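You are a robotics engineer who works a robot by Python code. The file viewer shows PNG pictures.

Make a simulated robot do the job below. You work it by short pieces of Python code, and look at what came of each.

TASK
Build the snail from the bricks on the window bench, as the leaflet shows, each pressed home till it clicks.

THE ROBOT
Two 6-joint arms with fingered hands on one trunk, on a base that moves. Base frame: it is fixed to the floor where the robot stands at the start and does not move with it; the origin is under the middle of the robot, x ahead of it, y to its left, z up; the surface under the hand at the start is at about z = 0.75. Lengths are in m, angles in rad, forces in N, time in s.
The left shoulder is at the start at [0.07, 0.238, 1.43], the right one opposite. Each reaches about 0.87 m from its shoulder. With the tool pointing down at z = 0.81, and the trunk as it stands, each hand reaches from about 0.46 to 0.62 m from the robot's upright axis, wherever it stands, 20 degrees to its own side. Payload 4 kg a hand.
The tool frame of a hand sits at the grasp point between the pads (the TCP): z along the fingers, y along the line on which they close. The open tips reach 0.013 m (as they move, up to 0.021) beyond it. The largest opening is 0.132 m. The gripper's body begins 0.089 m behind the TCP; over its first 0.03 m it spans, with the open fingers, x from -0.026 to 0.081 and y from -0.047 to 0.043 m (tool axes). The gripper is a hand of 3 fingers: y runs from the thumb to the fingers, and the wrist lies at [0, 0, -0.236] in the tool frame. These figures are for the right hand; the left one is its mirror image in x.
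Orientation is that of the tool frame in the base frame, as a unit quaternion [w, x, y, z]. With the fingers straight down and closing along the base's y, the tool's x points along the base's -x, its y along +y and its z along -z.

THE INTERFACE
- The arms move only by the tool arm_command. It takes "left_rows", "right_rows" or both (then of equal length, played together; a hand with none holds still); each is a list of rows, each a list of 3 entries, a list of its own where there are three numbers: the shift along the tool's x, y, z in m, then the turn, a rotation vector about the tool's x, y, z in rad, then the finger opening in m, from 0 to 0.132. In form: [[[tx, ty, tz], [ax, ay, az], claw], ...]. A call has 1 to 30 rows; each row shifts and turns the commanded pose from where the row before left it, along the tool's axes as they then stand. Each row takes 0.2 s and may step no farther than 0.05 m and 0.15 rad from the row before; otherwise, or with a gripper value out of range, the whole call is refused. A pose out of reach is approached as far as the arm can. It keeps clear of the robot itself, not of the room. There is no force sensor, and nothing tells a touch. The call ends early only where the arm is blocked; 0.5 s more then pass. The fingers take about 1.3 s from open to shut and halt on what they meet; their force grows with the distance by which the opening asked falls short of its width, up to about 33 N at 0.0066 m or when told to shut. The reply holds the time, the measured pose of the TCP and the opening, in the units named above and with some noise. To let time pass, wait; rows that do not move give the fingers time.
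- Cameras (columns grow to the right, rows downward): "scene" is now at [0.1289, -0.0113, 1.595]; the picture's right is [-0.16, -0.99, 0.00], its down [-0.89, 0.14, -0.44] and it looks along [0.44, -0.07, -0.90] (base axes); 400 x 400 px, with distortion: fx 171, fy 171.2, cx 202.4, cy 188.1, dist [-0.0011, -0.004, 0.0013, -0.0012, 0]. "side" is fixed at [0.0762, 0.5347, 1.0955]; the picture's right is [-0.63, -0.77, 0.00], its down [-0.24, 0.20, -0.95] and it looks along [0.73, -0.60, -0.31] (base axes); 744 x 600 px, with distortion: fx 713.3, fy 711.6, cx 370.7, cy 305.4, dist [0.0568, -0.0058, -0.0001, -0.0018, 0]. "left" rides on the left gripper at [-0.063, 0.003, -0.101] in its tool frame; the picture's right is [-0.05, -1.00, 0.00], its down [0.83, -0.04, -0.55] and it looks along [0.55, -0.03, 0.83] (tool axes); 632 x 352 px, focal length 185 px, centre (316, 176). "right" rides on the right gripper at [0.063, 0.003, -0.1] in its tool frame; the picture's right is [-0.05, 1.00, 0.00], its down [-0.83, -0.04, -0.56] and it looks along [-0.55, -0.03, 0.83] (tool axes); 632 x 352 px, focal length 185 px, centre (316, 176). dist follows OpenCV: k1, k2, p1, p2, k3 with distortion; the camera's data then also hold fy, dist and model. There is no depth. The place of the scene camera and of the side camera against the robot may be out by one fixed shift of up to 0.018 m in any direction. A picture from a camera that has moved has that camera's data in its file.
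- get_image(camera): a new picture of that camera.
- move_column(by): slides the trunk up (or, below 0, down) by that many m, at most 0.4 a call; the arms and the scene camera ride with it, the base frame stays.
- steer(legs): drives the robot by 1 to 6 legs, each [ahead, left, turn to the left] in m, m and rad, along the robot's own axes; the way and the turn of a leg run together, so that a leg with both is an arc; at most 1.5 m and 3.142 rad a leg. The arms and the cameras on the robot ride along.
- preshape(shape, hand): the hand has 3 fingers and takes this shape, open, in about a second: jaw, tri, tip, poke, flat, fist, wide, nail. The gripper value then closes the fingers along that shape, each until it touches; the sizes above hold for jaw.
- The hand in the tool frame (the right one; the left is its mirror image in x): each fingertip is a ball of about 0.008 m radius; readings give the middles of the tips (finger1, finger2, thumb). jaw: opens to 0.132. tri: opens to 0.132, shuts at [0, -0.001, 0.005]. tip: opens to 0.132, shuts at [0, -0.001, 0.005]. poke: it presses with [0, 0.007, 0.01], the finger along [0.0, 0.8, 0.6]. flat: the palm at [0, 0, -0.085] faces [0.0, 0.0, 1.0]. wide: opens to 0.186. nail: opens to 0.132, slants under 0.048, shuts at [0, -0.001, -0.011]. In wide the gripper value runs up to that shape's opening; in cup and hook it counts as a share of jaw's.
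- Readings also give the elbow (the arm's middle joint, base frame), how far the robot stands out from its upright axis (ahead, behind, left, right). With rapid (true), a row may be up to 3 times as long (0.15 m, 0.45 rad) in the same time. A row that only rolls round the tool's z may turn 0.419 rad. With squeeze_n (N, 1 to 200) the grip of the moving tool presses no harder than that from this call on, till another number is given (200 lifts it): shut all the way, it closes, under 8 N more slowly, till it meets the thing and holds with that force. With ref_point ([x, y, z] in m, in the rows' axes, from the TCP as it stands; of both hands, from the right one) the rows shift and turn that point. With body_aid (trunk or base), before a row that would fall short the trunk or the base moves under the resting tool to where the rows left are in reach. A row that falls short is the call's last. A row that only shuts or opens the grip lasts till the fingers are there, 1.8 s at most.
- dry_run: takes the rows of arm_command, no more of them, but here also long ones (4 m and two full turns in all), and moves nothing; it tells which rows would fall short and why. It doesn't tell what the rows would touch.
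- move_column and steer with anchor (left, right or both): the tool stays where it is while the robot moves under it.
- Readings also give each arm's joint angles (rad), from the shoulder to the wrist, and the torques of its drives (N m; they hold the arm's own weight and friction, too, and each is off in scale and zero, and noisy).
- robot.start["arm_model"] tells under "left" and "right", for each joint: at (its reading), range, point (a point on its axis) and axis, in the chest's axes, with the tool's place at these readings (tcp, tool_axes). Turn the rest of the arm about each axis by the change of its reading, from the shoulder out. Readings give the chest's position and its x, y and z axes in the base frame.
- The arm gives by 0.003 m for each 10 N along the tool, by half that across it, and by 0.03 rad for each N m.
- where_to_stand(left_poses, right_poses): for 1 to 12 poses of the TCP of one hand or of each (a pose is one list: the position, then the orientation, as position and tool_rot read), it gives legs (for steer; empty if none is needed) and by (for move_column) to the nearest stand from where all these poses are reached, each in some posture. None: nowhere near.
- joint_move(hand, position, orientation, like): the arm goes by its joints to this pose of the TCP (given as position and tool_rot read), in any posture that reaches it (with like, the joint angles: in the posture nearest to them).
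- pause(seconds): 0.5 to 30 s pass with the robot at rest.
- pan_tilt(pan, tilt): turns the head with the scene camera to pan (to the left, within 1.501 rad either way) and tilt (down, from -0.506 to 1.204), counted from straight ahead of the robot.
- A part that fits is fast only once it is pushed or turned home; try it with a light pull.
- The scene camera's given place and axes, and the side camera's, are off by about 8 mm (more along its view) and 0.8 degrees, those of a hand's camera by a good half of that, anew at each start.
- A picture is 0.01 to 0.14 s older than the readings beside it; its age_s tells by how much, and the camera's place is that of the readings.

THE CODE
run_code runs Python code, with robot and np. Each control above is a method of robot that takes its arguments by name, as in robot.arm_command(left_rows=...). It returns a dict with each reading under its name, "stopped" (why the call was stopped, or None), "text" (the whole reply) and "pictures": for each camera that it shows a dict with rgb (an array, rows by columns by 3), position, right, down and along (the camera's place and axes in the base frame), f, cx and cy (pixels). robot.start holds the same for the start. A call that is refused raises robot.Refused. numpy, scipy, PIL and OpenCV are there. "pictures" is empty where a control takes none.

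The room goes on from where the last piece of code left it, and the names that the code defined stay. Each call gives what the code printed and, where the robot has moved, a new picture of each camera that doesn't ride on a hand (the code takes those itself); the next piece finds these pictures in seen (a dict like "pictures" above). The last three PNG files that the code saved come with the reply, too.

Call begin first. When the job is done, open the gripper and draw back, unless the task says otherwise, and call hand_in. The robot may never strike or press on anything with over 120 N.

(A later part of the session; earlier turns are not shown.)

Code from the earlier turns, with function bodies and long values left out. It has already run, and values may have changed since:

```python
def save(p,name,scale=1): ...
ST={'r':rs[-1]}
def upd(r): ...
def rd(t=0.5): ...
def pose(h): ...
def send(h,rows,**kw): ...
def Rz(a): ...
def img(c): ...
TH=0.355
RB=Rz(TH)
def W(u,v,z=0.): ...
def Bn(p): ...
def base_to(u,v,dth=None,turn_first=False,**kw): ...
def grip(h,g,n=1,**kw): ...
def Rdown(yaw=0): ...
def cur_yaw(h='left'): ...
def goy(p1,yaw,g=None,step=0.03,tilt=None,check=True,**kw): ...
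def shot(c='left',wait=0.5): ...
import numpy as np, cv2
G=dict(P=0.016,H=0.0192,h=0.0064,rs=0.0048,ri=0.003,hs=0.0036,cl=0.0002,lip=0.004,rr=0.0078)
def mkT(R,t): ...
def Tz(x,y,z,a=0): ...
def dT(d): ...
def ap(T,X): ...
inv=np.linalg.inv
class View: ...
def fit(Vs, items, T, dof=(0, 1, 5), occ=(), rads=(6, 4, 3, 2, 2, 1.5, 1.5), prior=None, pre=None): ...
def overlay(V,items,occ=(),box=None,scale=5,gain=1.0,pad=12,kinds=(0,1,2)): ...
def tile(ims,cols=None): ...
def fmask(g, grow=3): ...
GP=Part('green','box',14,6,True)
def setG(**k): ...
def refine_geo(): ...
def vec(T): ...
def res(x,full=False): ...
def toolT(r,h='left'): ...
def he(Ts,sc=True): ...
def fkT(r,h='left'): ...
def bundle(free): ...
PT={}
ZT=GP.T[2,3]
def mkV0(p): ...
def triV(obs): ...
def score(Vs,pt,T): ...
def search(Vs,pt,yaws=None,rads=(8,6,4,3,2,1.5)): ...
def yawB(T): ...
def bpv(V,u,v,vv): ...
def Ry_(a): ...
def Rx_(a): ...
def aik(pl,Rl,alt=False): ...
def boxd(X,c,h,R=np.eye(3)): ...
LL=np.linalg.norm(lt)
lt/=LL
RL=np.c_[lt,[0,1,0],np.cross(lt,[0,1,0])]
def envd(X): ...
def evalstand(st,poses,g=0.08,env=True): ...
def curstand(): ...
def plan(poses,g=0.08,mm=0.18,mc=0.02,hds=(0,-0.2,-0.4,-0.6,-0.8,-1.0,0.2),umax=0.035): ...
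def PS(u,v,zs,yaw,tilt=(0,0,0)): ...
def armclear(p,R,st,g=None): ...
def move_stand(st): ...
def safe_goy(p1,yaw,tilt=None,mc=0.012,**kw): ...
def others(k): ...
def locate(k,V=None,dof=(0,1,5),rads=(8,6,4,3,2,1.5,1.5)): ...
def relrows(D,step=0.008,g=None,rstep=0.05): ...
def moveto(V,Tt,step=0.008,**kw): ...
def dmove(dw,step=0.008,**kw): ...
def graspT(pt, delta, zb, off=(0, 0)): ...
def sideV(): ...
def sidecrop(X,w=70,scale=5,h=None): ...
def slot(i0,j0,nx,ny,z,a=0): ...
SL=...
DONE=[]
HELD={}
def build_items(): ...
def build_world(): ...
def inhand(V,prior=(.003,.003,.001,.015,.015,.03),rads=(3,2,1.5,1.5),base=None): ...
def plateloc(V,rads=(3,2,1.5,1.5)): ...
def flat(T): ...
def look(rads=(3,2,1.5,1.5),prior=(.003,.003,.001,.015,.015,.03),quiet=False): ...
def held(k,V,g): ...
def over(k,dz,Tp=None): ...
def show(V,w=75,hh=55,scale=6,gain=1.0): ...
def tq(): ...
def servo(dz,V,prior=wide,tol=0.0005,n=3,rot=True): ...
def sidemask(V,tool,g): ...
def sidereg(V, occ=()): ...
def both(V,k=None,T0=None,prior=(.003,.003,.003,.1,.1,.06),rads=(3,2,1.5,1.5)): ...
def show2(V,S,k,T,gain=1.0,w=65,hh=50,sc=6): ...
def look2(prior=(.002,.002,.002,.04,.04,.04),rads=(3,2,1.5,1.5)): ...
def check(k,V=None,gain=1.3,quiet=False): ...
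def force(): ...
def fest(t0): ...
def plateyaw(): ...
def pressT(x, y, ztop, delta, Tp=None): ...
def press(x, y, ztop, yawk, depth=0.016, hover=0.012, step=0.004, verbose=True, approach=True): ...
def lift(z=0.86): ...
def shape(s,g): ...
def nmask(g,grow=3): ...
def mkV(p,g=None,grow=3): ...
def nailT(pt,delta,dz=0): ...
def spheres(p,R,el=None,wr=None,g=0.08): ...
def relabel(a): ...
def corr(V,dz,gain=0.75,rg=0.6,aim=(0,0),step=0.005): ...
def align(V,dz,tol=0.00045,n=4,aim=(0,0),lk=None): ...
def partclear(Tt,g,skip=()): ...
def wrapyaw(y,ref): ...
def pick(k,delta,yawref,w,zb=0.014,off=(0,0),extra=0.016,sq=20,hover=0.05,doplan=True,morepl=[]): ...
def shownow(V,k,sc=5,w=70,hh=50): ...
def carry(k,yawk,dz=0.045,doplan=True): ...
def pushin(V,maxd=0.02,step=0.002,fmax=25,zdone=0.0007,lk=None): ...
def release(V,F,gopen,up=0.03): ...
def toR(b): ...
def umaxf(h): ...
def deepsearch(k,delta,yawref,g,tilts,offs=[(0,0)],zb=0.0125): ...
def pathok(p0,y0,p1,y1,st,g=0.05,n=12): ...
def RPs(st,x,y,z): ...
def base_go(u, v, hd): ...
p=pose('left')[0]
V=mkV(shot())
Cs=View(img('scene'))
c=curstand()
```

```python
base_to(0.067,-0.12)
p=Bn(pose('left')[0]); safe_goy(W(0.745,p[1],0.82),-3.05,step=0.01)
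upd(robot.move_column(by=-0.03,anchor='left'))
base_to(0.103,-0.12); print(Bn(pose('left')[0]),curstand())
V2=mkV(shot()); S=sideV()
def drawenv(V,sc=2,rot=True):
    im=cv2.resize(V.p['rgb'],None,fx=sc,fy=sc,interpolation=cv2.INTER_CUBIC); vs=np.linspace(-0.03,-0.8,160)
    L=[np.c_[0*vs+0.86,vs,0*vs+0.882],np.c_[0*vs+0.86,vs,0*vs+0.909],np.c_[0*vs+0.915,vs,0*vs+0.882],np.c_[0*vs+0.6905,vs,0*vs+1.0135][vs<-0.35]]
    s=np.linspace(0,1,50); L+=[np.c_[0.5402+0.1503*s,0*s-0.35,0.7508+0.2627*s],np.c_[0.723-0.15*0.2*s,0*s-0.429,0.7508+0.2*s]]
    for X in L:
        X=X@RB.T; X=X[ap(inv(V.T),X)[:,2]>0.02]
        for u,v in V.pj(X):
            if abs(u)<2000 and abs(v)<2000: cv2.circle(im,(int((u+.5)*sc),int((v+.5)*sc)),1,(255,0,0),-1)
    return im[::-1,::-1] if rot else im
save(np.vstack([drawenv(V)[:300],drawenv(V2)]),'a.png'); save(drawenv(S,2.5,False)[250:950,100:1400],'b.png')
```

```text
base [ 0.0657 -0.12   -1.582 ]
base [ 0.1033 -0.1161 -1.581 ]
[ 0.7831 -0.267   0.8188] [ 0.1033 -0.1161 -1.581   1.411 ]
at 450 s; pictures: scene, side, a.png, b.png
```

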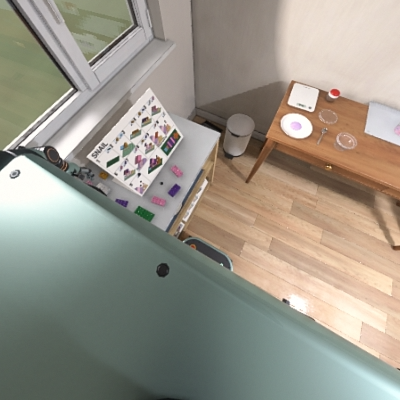

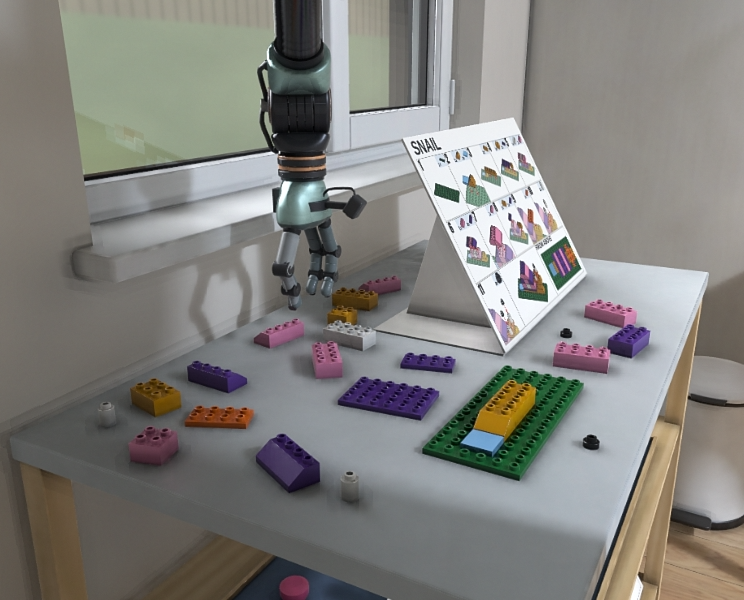

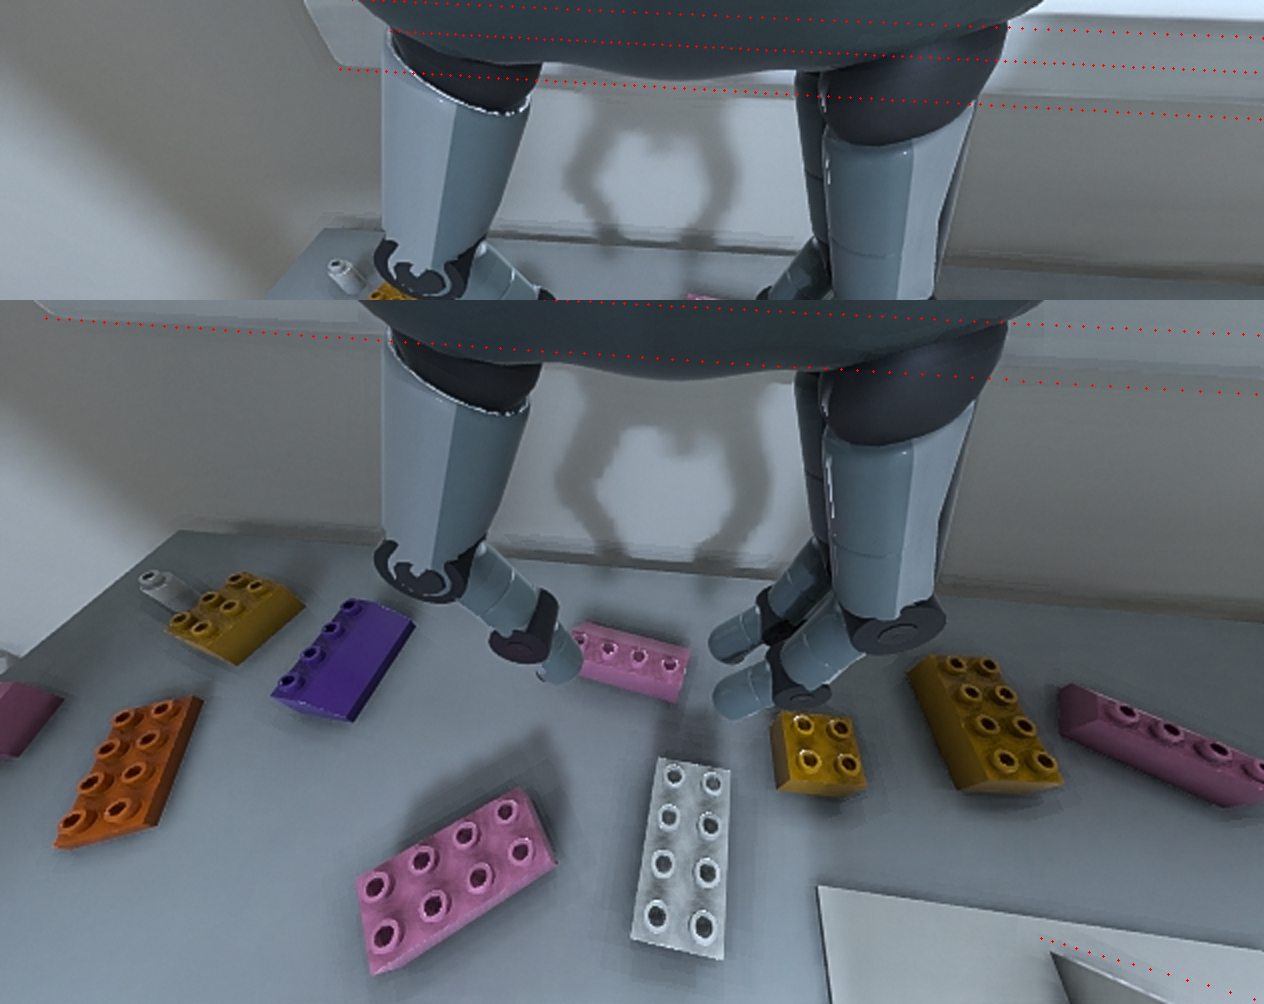

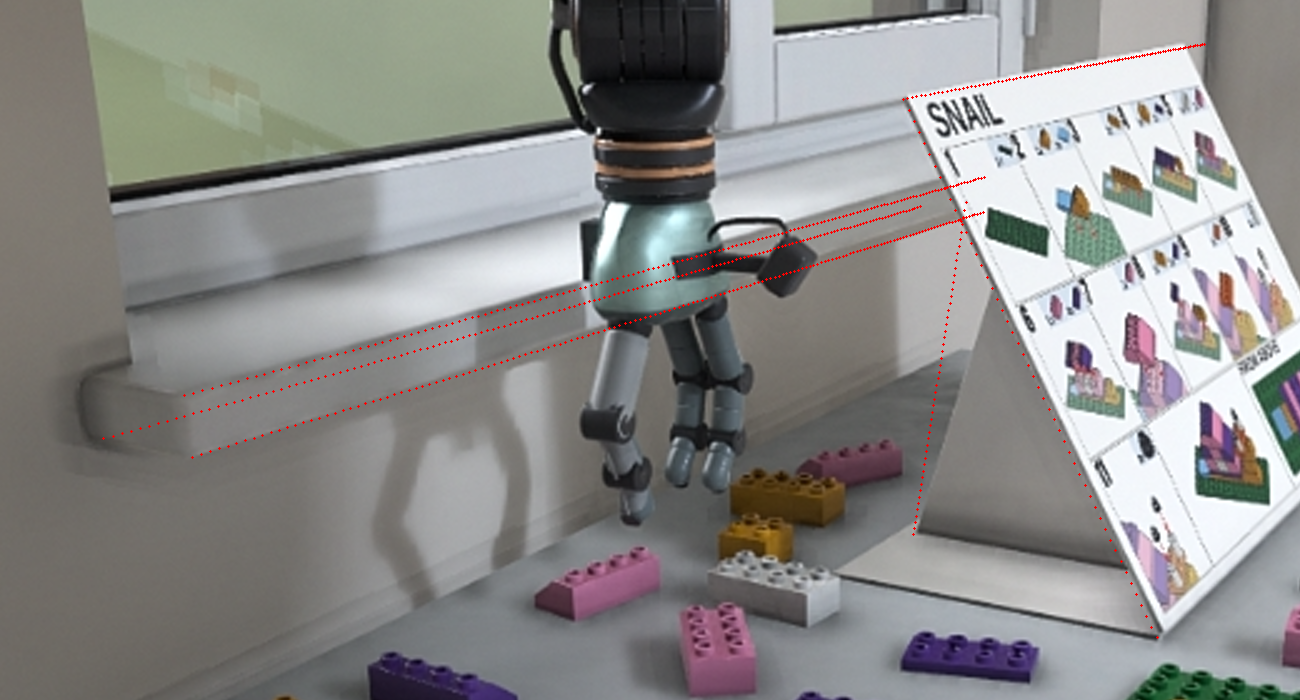

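```python
def envd(X):
    nf=np.array([-lt[2],0,lt[0]])
    return np.stack([boxd(X,np.array([0.5402,-0.5685,0.7508])+lt*LL/2,[LL/2+0.002,0.22,0.004],RL),
        np.maximum.reduce([(X-[0.5402,0,0.7508])@nf, (X[:,0]-(0.723-(X[:,2]-0.75)*0.3))*0.96, np.abs(X[:,1]+0.568)-0.14]),
        boxd(X,np.array([0.957,-0.528,0.897]),[0.1,0.5,0.016]), 0.912-X[:,0]],1)
def cl_detail(p,R,st=None,g=0.046):
    st=curstand() if st is None else st; cR=Rz(TH+st[2]); cp=W(st[0],st[1],st[3]); q,el,wr=aik(cR.T@(p-cp),cR.T@R)
    X,r=spheres(p,R,cR@el+cp,cR@wr+cp,g); D=envd(Bn(X))-r[:,None]; return 'hand',D[:-11].min(0).round(3),'arm',D[-11:].min().round(3),q.round(2)
pt=PT['y4b']; Tg=graspT(pt,np.pi,0.014,(-0.012,0))
for vb in [-0.17,-0.2,-0.23,-0.26]:
  for cz in [1.41,1.43]:
    try: print(vb,cz,[cl_detail(Tg[:3,3]+[0,0,dz],Tg[:3,:3],(0.103,vb,-1.58,cz))[3] for dz in(0,0.015,0.035)],cl_detail(Tg[:3,3],Tg[:3,:3],(0.103,vb,-1.58,cz)))
    except Exception as e: print(vb,cz,'x')
```

```text
-0.17 1.41 x
-0.17 1.43 x
-0.2 1.41 [np.float64(0.02), np.float64(0.032), np.float64(0.046)] ('hand', array([0.052, 0.027, 0.014, 0.062]), 'arm', np.float64(0.02), array([ 0.02,  0.85,  0.  ,  0.47,  1.17, -0.95, -0.85]))
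-0.2 1.43 x
-0.23 1.41 [np.float64(0.022), np.float64(0.034), np.float64(0.045)] ('hand', array([0.052, 0.027, 0.014, 0.062]), 'arm', np.float64(0.022), array([-0.15,  0.88,  0.  ,  0.6 ,  1.27, -0.92, -0.81]))
-0.23 1.43 [np.float64(0.023), np.float64(0.03), np.float64(0.035)] ('hand', array([0.052, 0.027, 0.014, 0.062]), 'arm', np.float64(0.023), array([ 0.13,  0.81,  0.  ,  0.22,  1.21, -0.88, -1.05]))
-0.26 1.41 [np.float64(0.022), np.float64(0.031), np.float64(0.038)] ('hand', array([0.052, 0.027, 0.014, 0.062]), 'arm', np.float64(0.022), array([-0.28,  0.9 ,  0.  ,  0.67,  1.37, -0.88, -0.81]))
-0.26 1.43 [np.float64(0.024), np.float64(0.029), np.float64(0.032)] ('hand', array([0.052, 0.027, 0.014, 0.062]), 'arm', np.float64(0.024), array([-0.11,  0.84,  0.  ,  0.45,  1.32, -0.87, -0.95]))
at 450 s; pictures: none, as the robot has not moved
```

```python
p,R=pose('left'); c=curstand()
for dv in [0,-0.04,-0.08,-0.114]: print(cl_detail(p+W(0,dv),R,c+[0,dv,0,0]))
base_to(0.103,-0.228)
print(Bn(pose('left')[0]),cl_detail(*pose('left')))
yw=wrapyaw(yawB(pt.T)+np.pi,-3)
safe_goy(Tg[:3,3]+[0,0,0.034],yw,step=0.008,mc=0.008)
V=locate('y4b'); print(cl_detail(*pose('left')))
S=sideV(); save(tile([cv2.resize(S.p['rgb'][20:340,250:520],None,fx=2.5,fy=2.5,interpolation=cv2.INTER_CUBIC),overlay(V,[(pt,pt.T)],box=[220,60,420,240],scale=4)]),'a.png')
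```

```text
('hand', array([0.073, 0.097, 0.039, 0.077]), 'arm', np.float64(0.083), array([-0.74,  1.13,  0.  ,  1.09,  1.62, -0.73, -0.57]))
('hand', array([0.045, 0.068, 0.039, 0.077]), 'arm', np.float64(0.061), array([-0.74,  1.13,  0.  ,  1.09,  1.62, -0.73, -0.57]))
('hand', array([0.033, 0.056, 0.039, 0.077]), 'arm', np.float64(0.053), array([-0.74,  1.13,  0.  ,  1.09,  1.62, -0.73, -0.57]))
('hand', array([0.033, 0.026, 0.039, 0.077]), 'arm', np.float64(0.053), array([-0.74,  1.13,  0.  ,  1.09,  1.62, -0.73, -0.57]))
base [ 0.1057 -0.2333 -1.573 ]
[ 0.7846 -0.3757  0.8202] ('hand', array([0.035, 0.028, 0.038, 0.075]), 'arm', np.float64(0.055), array([-0.77,  1.14,  0.  ,  1.11,  1.63, -0.71, -0.57]))
y4b moved [-1.9  1.   0.   0.   0.  -6.4] 336 0.96 0.12
('hand', array([0.055, 0.036, 0.016, 0.061]), 'arm', np.float64(0.046), array([-0.36,  0.98,  0.  ,  0.86,  1.37, -0.92, -0.65]))
at 454 s; pictures: scene, side, a.png
```

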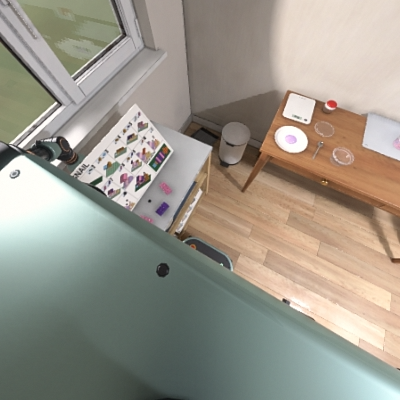

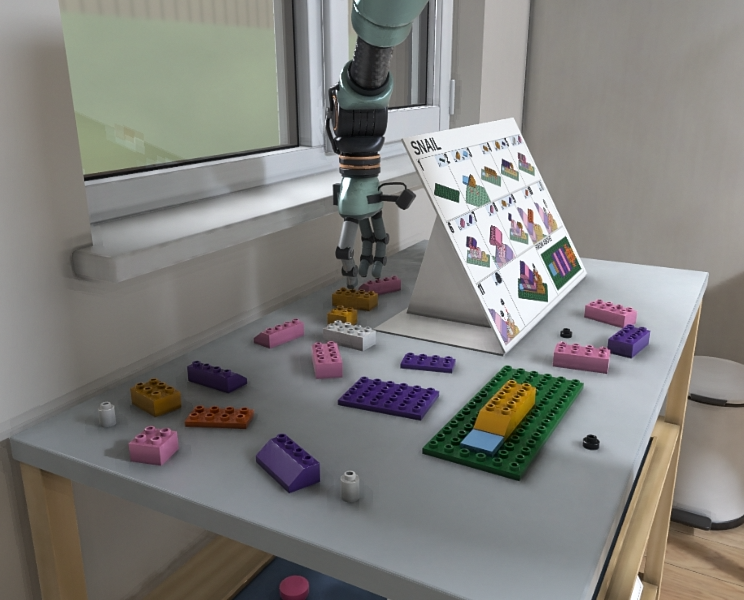

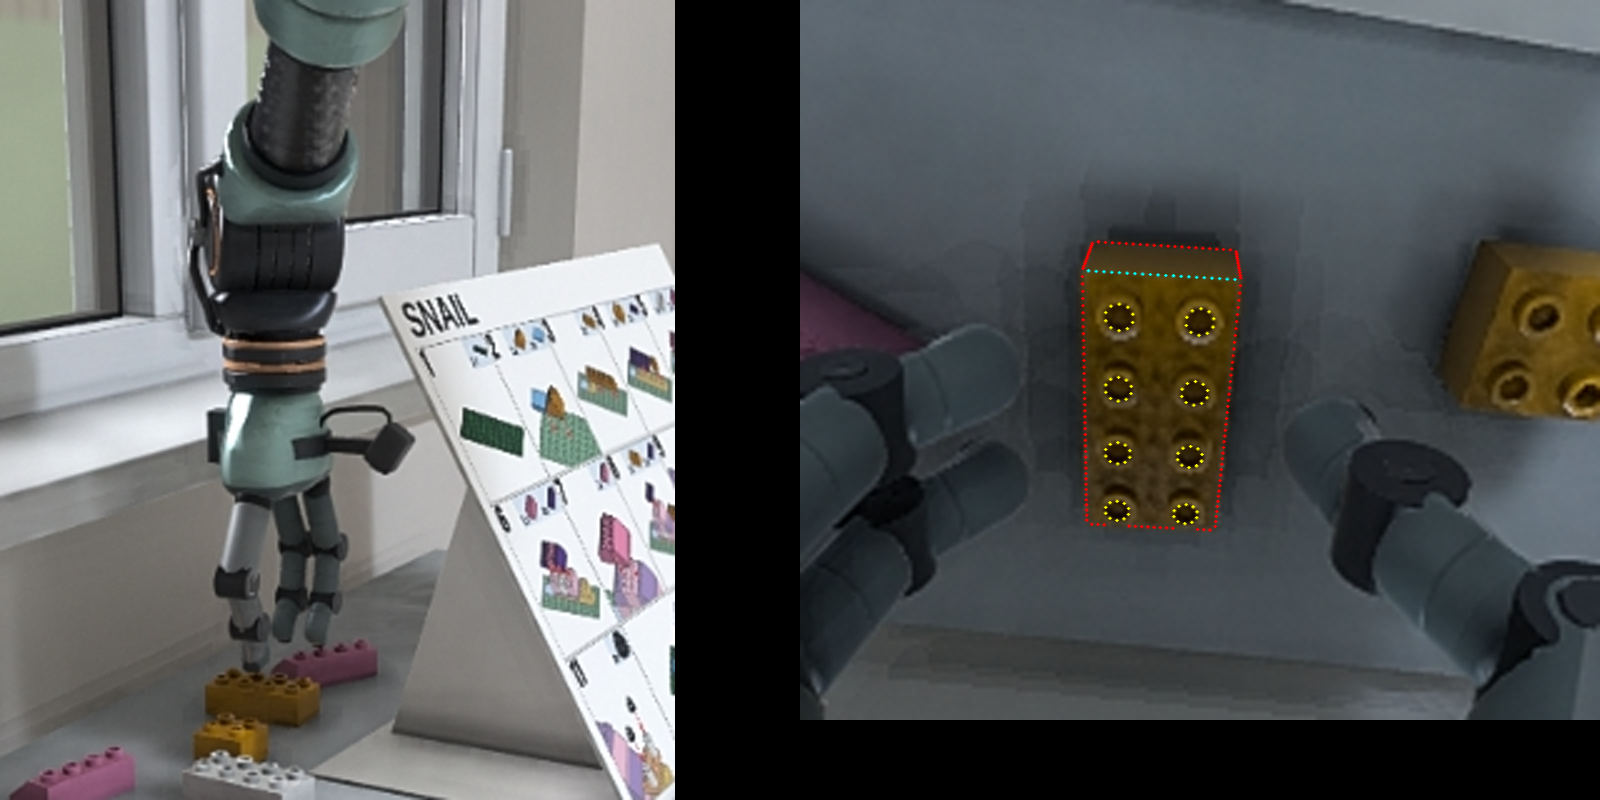

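```python
locate('ksb',V2); locate('y2',V)
grip('left',0.042)
def finish_pick(k,delta,zb,off,w,sq,V=None,up=0.01):
    pt=PT[k]; Tg=lambda:graspT(pt,delta,zb,off)
    V=locate(k,V,rads=(4,3,2,1.5,1.5)); moveto(V,Tz(0,0,0.013)@Tg(),step=0.005)
    V=locate(k,rads=(3,2,1.5,1.5)); moveto(V,Tg(),step=0.004)
    V=locate(k,rads=(3,2,1.5,1.5)); e=vec(inv(V.tool)@Tg()); print('  grasp err',(e*1000).round(1))
    if np.abs(e[:3]).max()>0.0012:
        moveto(V,V.tool@dT(e*0.7)); V=locate(k,rads=(3,2,1.5,1.5)); print('  grasp err',(vec(inv(V.tool)@Tg())*1000).round(1))
    gw=grip('left',0.0,squeeze_n=sq); send('left',[[[0,0,0],[0,0,0],0.0]]*2)
    V=mkV(shot(),w-0.002); V=locate(k,V,rads=(3,2,1.5,1.5)); held(k,V,w-0.002)
    dmove([0,0,up],0.005); V=mkV(shot(),HELD['g']); ih=inhand(V,(.003,.003,.001,.05,.05,.03)); print('  width',gw,ST['r']['left_grip_width'],'inhand',ih[0].round(1),ih[1])
    return V
print(partclear(graspT(pt,np.pi,0.014,(-0.012,0)),0.042,['y4b']))
V=finish_pick('y4b',np.pi,0.014,(-0.012,0),0.032,25)
print(cl_detail(*pose('left')))
save(shownow(V,'y4b'),'a.png')
```

```text
ksb moved [ 1.1  0.7  0.   0.   0.  -3.2] 256 0.79 0.24
y2 moved [-1.9  0.8  0.   0.   0.  -1.3] 239 0.95 0.14
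(0.0073, 'ksb')
y4b moved [0.3 0.1 0.  0.  0.  0.6] 336 0.98 0.13
y4b moved [-0.9  0.4  0.   0.   0.   1.6] 332 0.98 0.14
y4b moved [ 1.5 -1.1  0.   0.   0.  -0.4] 332 0.97 0.19
  grasp err [ 0.5  0.1  0.6 -3.  -6.6  3.8]
y4b moved [ 0.5 -0.2  0.   0.   0.  -5.1] 288 0.86 0.34
  width 0.0279 0.0279 inhand [-0.8  0.3  1.2 18.1  7.3  3.9] 0.94
('hand', array([0.049, 0.028, 0.015, 0.064]), 'arm', np.float64(0.031), array([-0.25,  0.91,  0.  ,  0.73,  1.29, -0.92, -0.72]))
at 463 s; pictures: scene, side, a.png
```

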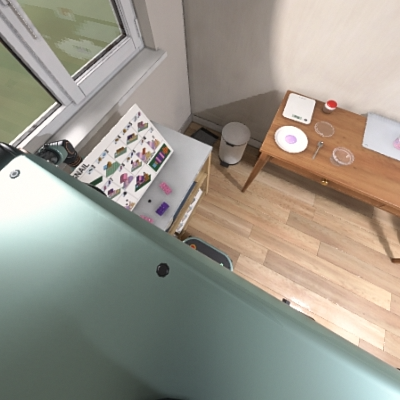

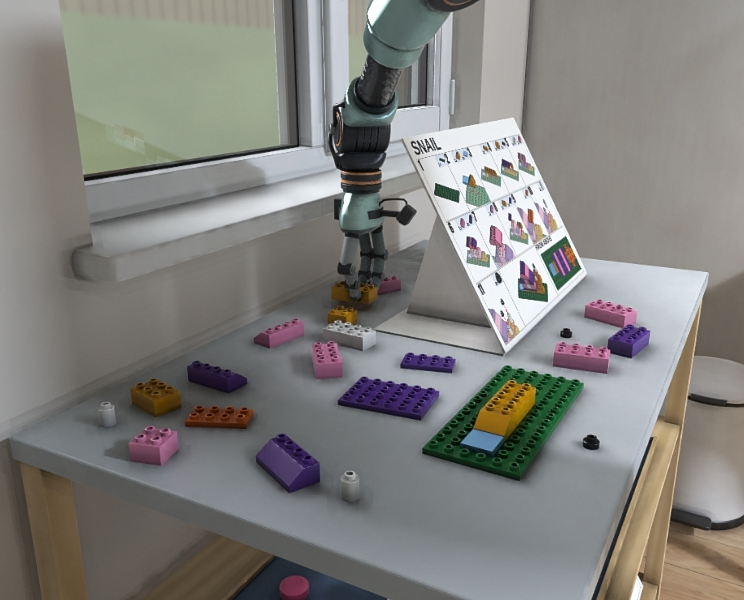

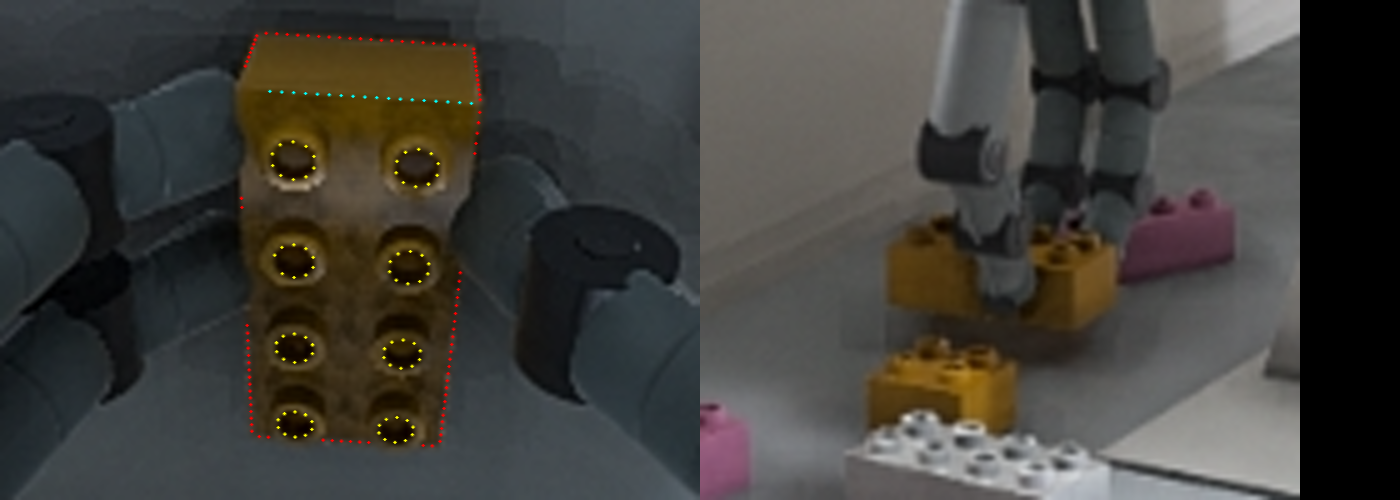

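```python
def lowclear(p,R,g):
    # clearance of the fingers and the held part over the build and the loose parts
    Tt=mkT(R,p); d=partclear(Tt,g)[0]
    if HELD:
        pt=PT[HELD['k']]; C=ap(Tt@HELD['T'],np.array([[sx*pt.a,sy*pt.b,0] for sx in(-1,0,1) for sy in(-1,-.5,0,.5,1)]))
        for n,q in PT.items():
            if n==HELD['k']: continue
            T=GP.T@SL[n] if n in DONE else q.T; hh=q.h+G['hs']; d=min(d,boxd(ap(inv(T),C),np.array([0,0,hh/2]),[q.a,q.b,hh/2]).min())
    return d
def gnow(): return max(ST['r']['left_grip_width'],0.01)
def bmove(u=None,v=None,hd=None,mc=0.02):
    c=curstand(); e=c.copy()
    for i,x in enumerate((u,v,hd)):
        if x is not None: e[i]=x
    assert hd is None or (u is None and v is None)
    p,R=pose('left'); cR=Rz(TH+c[2]); pl=cR.T@(p-W(c[0],c[1],c[3])); Rl=cR.T@R; m=9;lc=9
    for s in np.linspace(0,1,16):
        x=c+(e-c)*s; cR=Rz(TH+x[2]); pp=W(x[0],x[1],x[3])+cR@pl
        assert x[0]<=umaxf(x[2])+0.008,('base too near',x)
        m=min(m,armclear(pp,cR@Rl,x,gnow())); lc=min(lc,lowclear(pp,cR@Rl,gnow()))
    assert m>mc and lc>0.012,('sweep',m,lc)
    base_to(e[0],e[1],None if hd is None else hd)
def amove(p1,yaw=None,mc=0.012,step=0.02,lowc=0.008):
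    yaw=cur_yaw() if yaw is None else yaw; p0=pose('left')[0]; y0=cur_yaw()
    r=pathok(p0,y0,p1,yaw,curstand(),gnow()); assert r[0]>0.03 and r[1]>mc and r[2]<1.3,('path',r)
    lc=min(lowclear(p0+(p1-p0)*s,Rdown(y0+(yaw-y0)*s),gnow()) for s in np.linspace(0.15,1,12)); assert lc>lowc,('low',lc)
    return goy(p1,yaw,step=step)
def col(z,anchor=False):
    dz=z-curstand()[3]
    if abs(dz)>0.008: upd(robot.move_column(by=float(dz),**({'anchor':'left'} if anchor else {})))
def ztravel(): return max(0.85,ZT+max(SL[k][2,3]+PT[k].h for k in DONE)+0.0042+0.04)
def side_to_front(st=(0.03,-0.37,-0.2,1.38)):
    # from heading -1.57, hand out of the gap
    col(curstand()[3]+0.85-pose('left')[0][2]) if pose('left')[0][2]<0.845 else None
    c=curstand(); bmove(0.008,c[1]); bmove(0.008,-0.05)
    zt=ztravel(); 
    c=curstand(); col(1.44,True) if abs(c[3]-1.44)>0.012 else None
    amove(RPs(curstand(),0.16,0.66,0.85),-3.05)
    col(min(1.49,1.44+zt-0.85))
    bmove(hd=-1.0); bmove(0.008,-0.2)
    amove(RPs(curstand(),0.37,0.32,zt),-3.0)
    bmove(hd=st[2]); bmove(st[0],st[1])
    col(st[3],True); print('stand',curstand(),Bn(pose('left')[0]),cur_yaw())
amove(Tg[:3,3]+[0,0,0.04],step=0.008,lowc=0.0); amove(W(0.785,-0.385,0.82),step=0.01)
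bmove(0.103,-0.116); bmove(0.067,-0.116)
side_to_front()
```

```text
base [ 0.1011 -0.1118 -1.573 ]
base [ 0.0665 -0.1133 -1.581 ]
base [ 0.0092 -0.1165 -1.576 ]
base [ 0.008  -0.0515 -1.572 ]
base [ 0.0049 -0.0521 -0.995 ]
base [ 0.0105 -0.1975 -1.002 ]
base [ 0.0054 -0.1964 -0.215 ]
base [ 0.0347 -0.3718 -0.212 ]
stand [ 0.0348 -0.3717 -0.212   1.3807] [ 0.4617 -0.138   0.8502] -2.2123881280890094
at 489 s; pictures: scene, side
```

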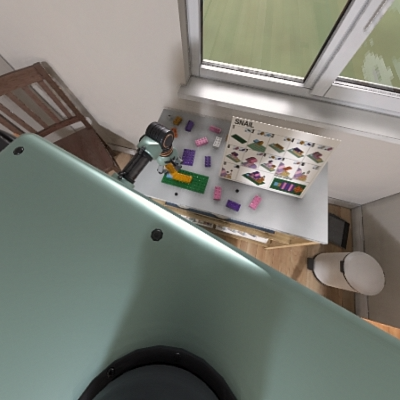

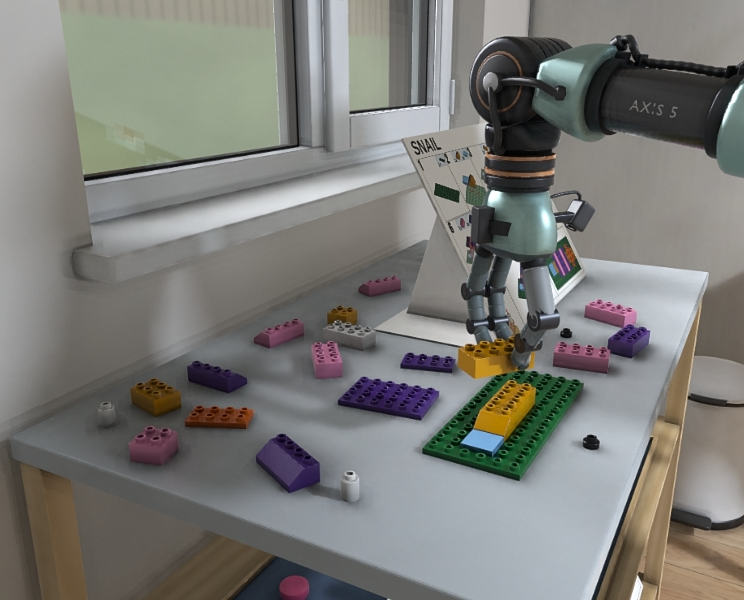

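```python
upd(robot.pan_tilt(pan=0.0,tilt=1.1))
def plan(poses,g=0.08,mm=0.18,mc=0.025,hds=(0,-0.2,-0.4,-0.6,-0.8,-1.0),czs=(1.46,1.42,1.36,1.30,1.24,1.18,1.12)):
    c=curstand(); m,cl,Q=evalstand(c,poses,g)
    if m>=mm*0.7 and cl>=mc and Q[:,1].max()<1.2: return c,m,cl
    cand=[(u,v,hd,cz) for hd in list(hds)+[c[2]] for u in np.arange(min(0.035,umaxf(hd)-0.006),-0.16,-0.04) for v in np.arange(-0.58,-0.04,0.04) for cz in [c[3]]+list(czs)]
    cand+=[(c[0],c[1],c[2],cz) for cz in czs]
    cand.sort(key=lambda s:np.hypot(s[0]-c[0],s[1]-c[1])+0.35*abs(s[2]-c[2])+0.15*abs(s[2])+0.8*abs(s[3]-c[3])+0.5*abs(s[3]-1.38))
    best=None
    for s in cand:
        m,_,Q=evalstand(s,poses,g,False)
        if m<0.05 or Q[:,1].max()>1.2: continue
        m,cl,Q=evalstand(s,poses,g)
        if m>=mm and cl>=mc: return np.array(s),m,cl
        sc=min(m/mm,cl/mc)
        if best is None or sc>best[0]: best=(sc,np.array(s),m,cl)
    print('no full plan'); return None if best is None else best[1:]
def move_stand(st):
    st=np.array(st,float); c=curstand(); dz=st[3]-c[3]
    if dz>0.015: col(st[3])
    tr=np.hypot(*(st-c)[:2])>0.012; tu=abs(st[2]-c[2])>0.03
    if tu:
        ut=min(umaxf(h) for h in np.linspace(c[2],st[2],20))-0.004
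        if c[0]>ut+0.01 or (tr and st[2]>c[2] and st[0]<=ut): bmove(min(st[0],ut),st[1] if st[0]<=ut else c[1])
        bmove(hd=st[2])
    c=curstand()
    if np.hypot(*(st-c)[:2])>0.012: bmove(st[0],st[1])
    if dz<-0.015:
        p,R=pose('left'); col(st[3],p[2]+dz<ztravel()-0.005 or armclear(p+[0,0,dz],R,st)<0.03)
    if tr or tu or abs(dz)>0.015: print('stand',curstand(),'tcp',Bn(pose('left')[0]))
def place(k,yawk,side=(0,0),hn=0.0192+0.0042,maxd=0.012,fmax=25,doplan=True,dz=0.045,lk=None):
    # side: unit direction away from a neighbour of the same layer
    side=np.array(side,float); V=carry(k,yawk,dz,doplan)
    s=Rz(-np.arctan2(SL[k][1,0],SL[k][0,0]))[:2,:2]@side
    if side.any():
        V=align(V,hn+0.004,aim=s*0.0016,tol=0.001,n=2,lk=lk); V=align(V,0.011,aim=s*0.001,tol=0.001,n=1,lk=lk)
    else: V=align(V,0.012,tol=0.001,n=1,lk=lk)
    V=align(V,0.0062,aim=s*0.00025,tol=0.00055,n=5,lk=lk)
    return pushin(V,maxd,fmax=fmax,lk=lk)
V=place('y4b',-1,(1,0),maxd=0.009)
save(show2(V,V.S,'y4b',PT['y4b'].T,1.3,w=70,hh=65,sc=5),'a.png')
```

```text
carry yaw -1.555 clear (0.027, 'y4a')
(array([-0.005 , -0.42  , -0.212 ,  1.3807]), np.float64(0.18146639037563142), np.float64(0.06547699265837165))
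base [-0.0105 -0.4261 -0.212 ]
stand [-0.0105 -0.4261 -0.212   1.3792] tcp [ 0.421  -0.1886  0.8602]
 both [ -2.9  -1.1  44.5  -1.5 -14.6   3. ] 0.87 [0.2 0.2 0.1 8.8 5.3 3.4] 0.87
    plate [ 0.4 -0.5  0.3  0.9] 0.87 inhand [ 0.7 -0.6  1.6 -6.1 -7.1  5.1] tq [9.1  0.49 6.25] 0.0279
 both [ 0.2 -0.2 28.5  1.2 -6.  -6.1] 0.91 [0.2 0.2 0.1 8.8 5.4 3.5] 0.87
    plate [ 0.3  0.3  0.7 -0.7] 0.88 inhand [ 0.7 -0.6  1.4 -4.8 -8.4  5. ] tq [ 9.11 -0.55  6.5 ] 0.0279
 both [ 1.4 -1.1 27.8 -1.5 -7.4  2. ] 0.91 [0.2 0.2 0.1 8.8 5.2 3.5] 0.87
    plate [-1.  -0.1  0.1  0.6] 0.88 inhand [  0.7  -0.6   1.4  -6.8 -10.    4. ] tq [ 9.12 -0.16  6.1 ] 0.0279
 both [ 1.2 -0.2 11.  -1.1  5.5  2.9] 0.9 [0.2 0.2 0.1 9.6 5.6 3.6] 0.87
    plate [0.8 0.9 0.5 0. ] 0.9 inhand [ 0.6 -0.6  1.3 -6.7 -6.2  4.9] tq [ 8.99 -0.37  6.07] 0.0279
 both [ 0.4  0.3  5.7 -8.2  3.  -3.4] 0.9 [ 0.2  0.2  0.2 10.5  5.5  3.9] 0.87
    plate [-0.5 -0.7  0.3 -0.6] 0.91 inhand [  0.5  -0.6   1.3 -10.8  -4.2   4.5] tq [ 9.59 -1.11  6.32] 0.0281
 both [ 0.  -0.   3.9 -7.7  4.1 -2.1] 0.91 [ 0.2  0.2  0.1 10.   5.3  3.8] 0.87
    plate [-1.1 -0.6  0.3  2.5] 0.91 inhand [  0.6  -0.7   1.4 -10.3  -3.2   7.2] tq [ 9.48 -0.62  6.  ] 0.0281
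    d 2 F 0.6
 both [ 0.  -0.1  3.6 -8.9  8.2 -0.9] 0.91 [ 0.2  0.2  0.1 10.2  5.3  3.9] 0.88
    plate [ 0.8  0.2 -0.3 -0.7] 0.91 inhand [  0.4  -0.8   1.6 -11.5   0.5   8.4] tq [ 9.07 -0.76  5.78] 0.0282
    d 4 F 1.5
 both [ 0.  -0.1  3.5 -5.8 12.2 -0.7] 0.91 [ 0.2  0.2  0.1 10.1  5.4  3.8] 0.88
    plate [ 0.2  0.4  0.4 -0.1] 0.91 inhand [  0.4  -0.8   2.  -11.    4.2   8.7] tq [ 7.19 -1.15  4.2 ] 0.0283
    d 6 F 6.6
 both [ 0.  -0.1  3.2 -2.7 22.6 -0.2] 0.89 [ 0.2  0.2  0.1 10.   5.5  3.8] 0.88
    plate [-0.2 -0.5  0.  -0.4] 0.91 inhand [ 0.2 -0.9  2.5 -8.8 13.8  9. ] tq [ 5.64 -1.03  2.84] 0.0287
    d 9 F 10.8
at 505 s; pictures: scene, side, a.png
```

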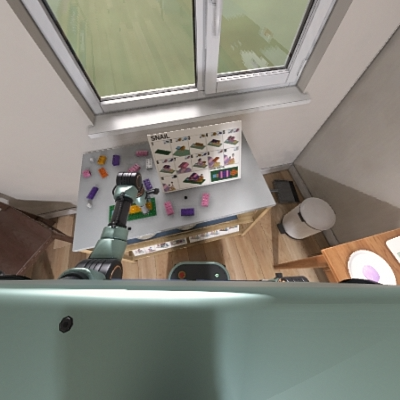

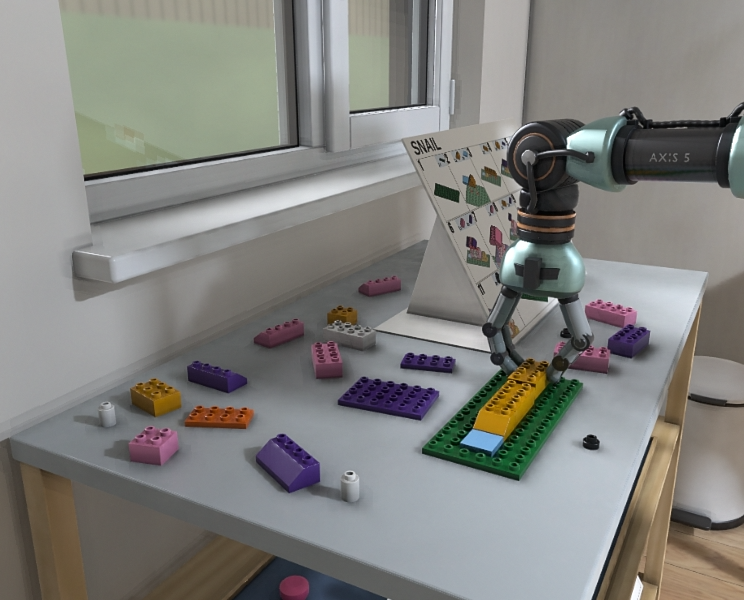

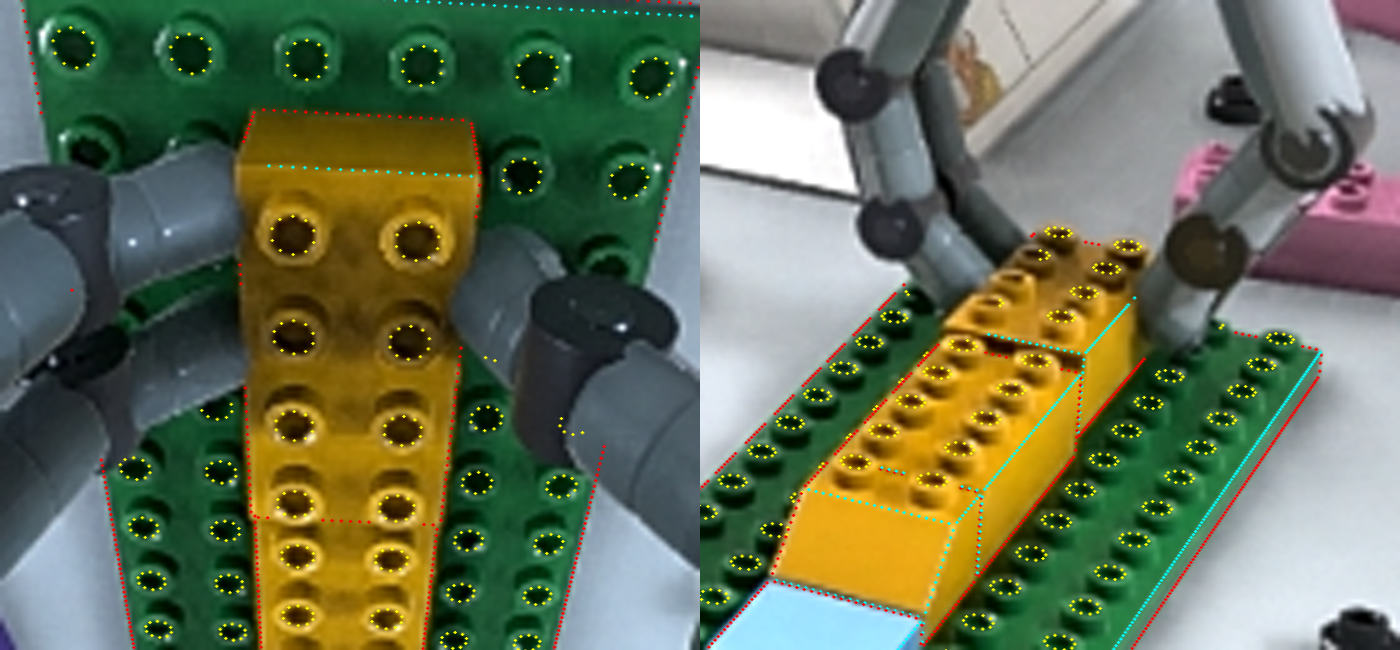

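```python
release(V,V.F,0.044); V=check('y4b')
def home(k,yawk,depth=0.024,pts=[(0,0)],gopen=0.05,step=0.006):
    if k not in DONE: DONE.append(k)
    pt=PT[k]; dmove([0,0,0.002])
    if ST['r']['left_shape']!='jaw': dmove([0,0,0.018]); shape('jaw',0.02)
    grip('left',0.0,squeeze_n=200)
    for dx,dy in pts:
        V=press(SL[k][0,3]+dx,SL[k][1,3]+dy,SL[k][2,3]+pt.h+0.0,yawk,depth=depth,step=step,hover=0.016)
    a=V.side; dmove([0,0,0.004]); grip('left',gopen); V=check(k); V.side=a; return V
def press(x,y,ztop,yawk,depth=0.016,hover=0.012,step=0.004,verbose=True,approach=True):
    delta=yawk*np.pi/2+np.pi/2; yw=plateyaw()+delta
    Tt=pressT(x,y,ztop+hover,delta)
    if approach: safe_goy(Tt[:3,3],yw,step=0.02)
    V=look(quiet=True); moveto(V,pressT(x,y,ztop+0.008,delta,V.Tp),step=0.005); V=look(quiet=True)
    t0=force()[0]
    moveto(V,pressT(x,y,ztop,delta,V.Tp),step=0.003)
    d=0;out=''
    while d<depth-1e-6:
        s=min(step,depth-d); r=dmove([0,0,-s],0.002); d+=s
        V=look(quiet=True); c=(inv(V.Tp)@V.tool)[:3,3]-[x,y,ztop+0.0128]; F=fest(t0)
        out+=' | d%d %s F%.0f'%(round(d*1000),(c*1000).round(1),F)
        if r['stopped'] or F>55: break
    print('  press',out)
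    V.side=sidecrop(V.tool[:3,3],55,6)
    dmove([0,0,d],0.004); dmove([0,0,hover],0.006)
    return V
V=home('y4b',-1)
save(tile([V.side,V.img[:,780:]]),'a.png')
```

```text
y4b plate [0.6 0.4 0.9 0.3] 0.9
 both [-0.   0.   3.1 -0.3 21.2 -1. ] 0.91 [0.2 0.2 0.1 8.9 5.2 3.6] 0.88
  press  | d6 [0.  0.7 0.6] F13 | d12 [-0.   1.4 -1.8] F17 | d18 [-0.1  1.2 -2.6] F25 | d24 [-0.1  1.6 -3.2] F33
y4b plate [ 0.1 -0.5  0.1 -5. ] 0.91
 both [ 0.1 -0.   0.2 -0.6 -2.8 -3.4] 0.92 [0.1 0.2 0.1 9.5 5.9 3.8] 0.87
at 528 s; pictures: scene, side, a.png
```

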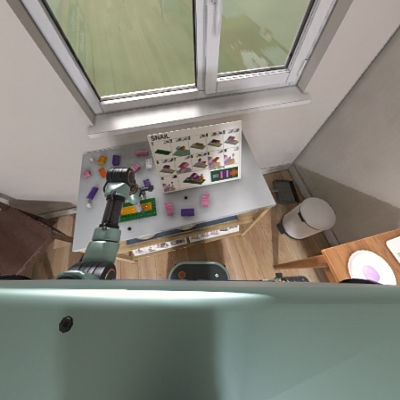

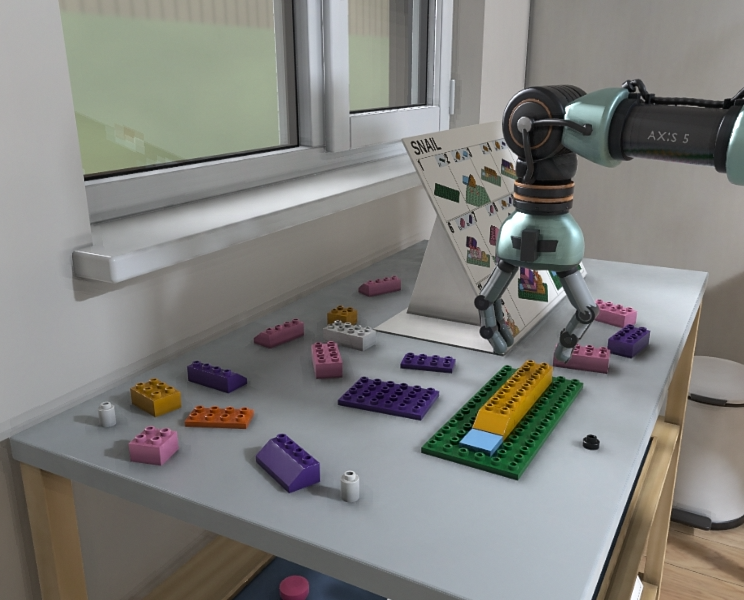

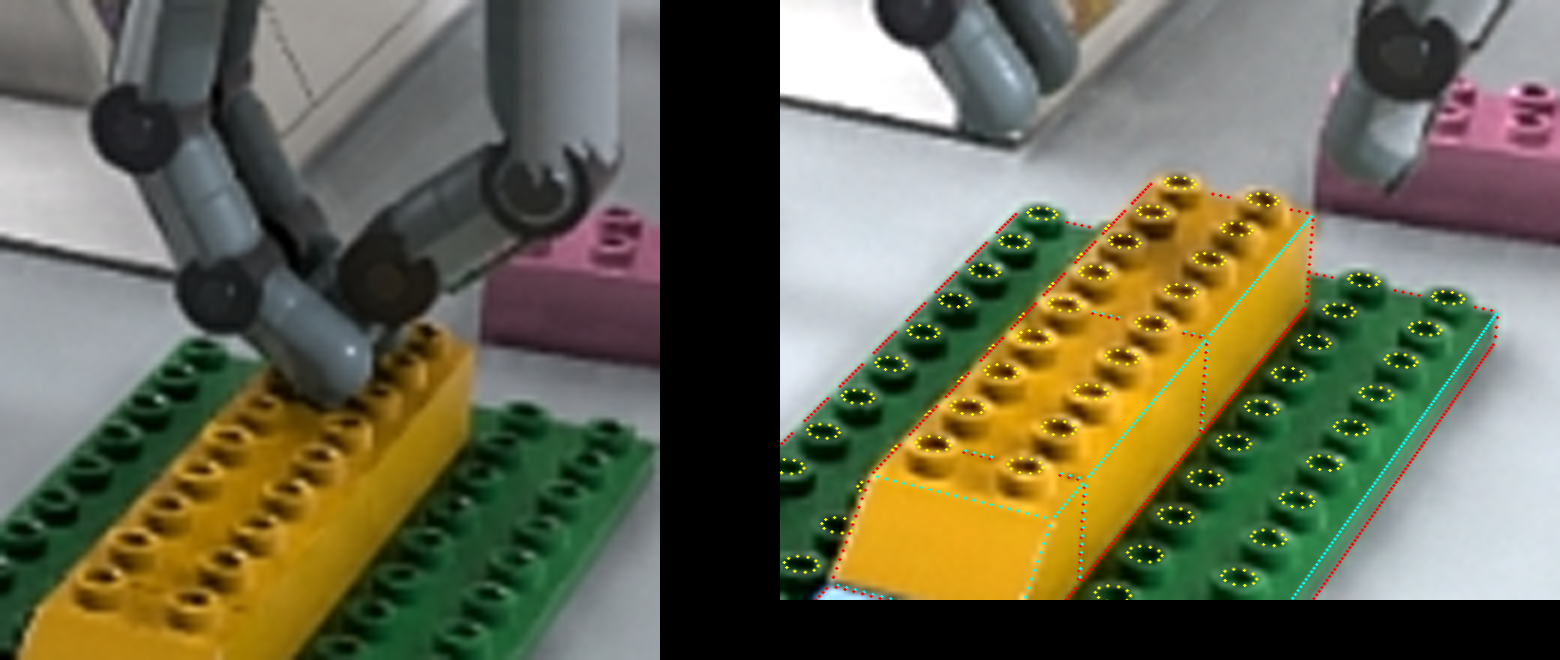

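```python
lift(0.86)
pt=PT['p46']; yw=wrapyaw(yawB(pt.T)+np.pi,-3); c=Bn(pt.T[:3,3])
pl=plan(PS(c[0],c[1],[0.745,0.86],yw)+PS(0.47,-0.19,[0.76,0.86],-1.57)); print(pl); move_stand(pl[0])
shape('nail',0.08)
amove(np.r_[pt.T[:2,3],0.86],yw); amove(pt.T[:3,3]+[0,0,0.05],yw)
NZ=[]
for g in [0.076,0.072,0.068,0.064,0.060,0.056,0.052,0.048]:
    grip('left',g,2); r=rd(); f=np.array(r['left_fingertips']); NZ.append((g,r['left_grip_width'],f[:2,2].mean(),f[2,2])); print(np.array(NZ[-1])*1000)
grip('left',0.068)
V=mkV(shot()); V.mask=fmask(0.068)|nmask(0.062); V=locate('p46',V); save(overlay(V,[(pt,pt.T)],scale=4,pad=60),'a.png')
```

```text
(array([ 0.035 , -0.42  , -0.212 ,  1.3787]), np.float64(0.2725960448490221), np.float64(0.11488633923901383))
base [ 0.0372 -0.4127 -0.211 ]
stand [ 0.0372 -0.4127 -0.211   1.381 ] tcp [ 0.5205 -0.249   0.8582]
[76.   75.8   5.25  3.5 ]
[72.   72.3   5.45  4.  ]
[68.  67.6  3.8  2.5]
[64.  64.4  0.4 -0.7]
[60.   59.6  -2.65 -3.6 ]
[56.   56.   -5.05 -6.3 ]
[52.   51.6  -7.55 -9.3 ]
[ 48.    48.5  -10.85 -12.  ]
p46 moved [ 0.9 -0.7  0.   0.   0.  -2.5] 769 0.93 0.14
at 551 s; pictures: scene, side, a.png
```

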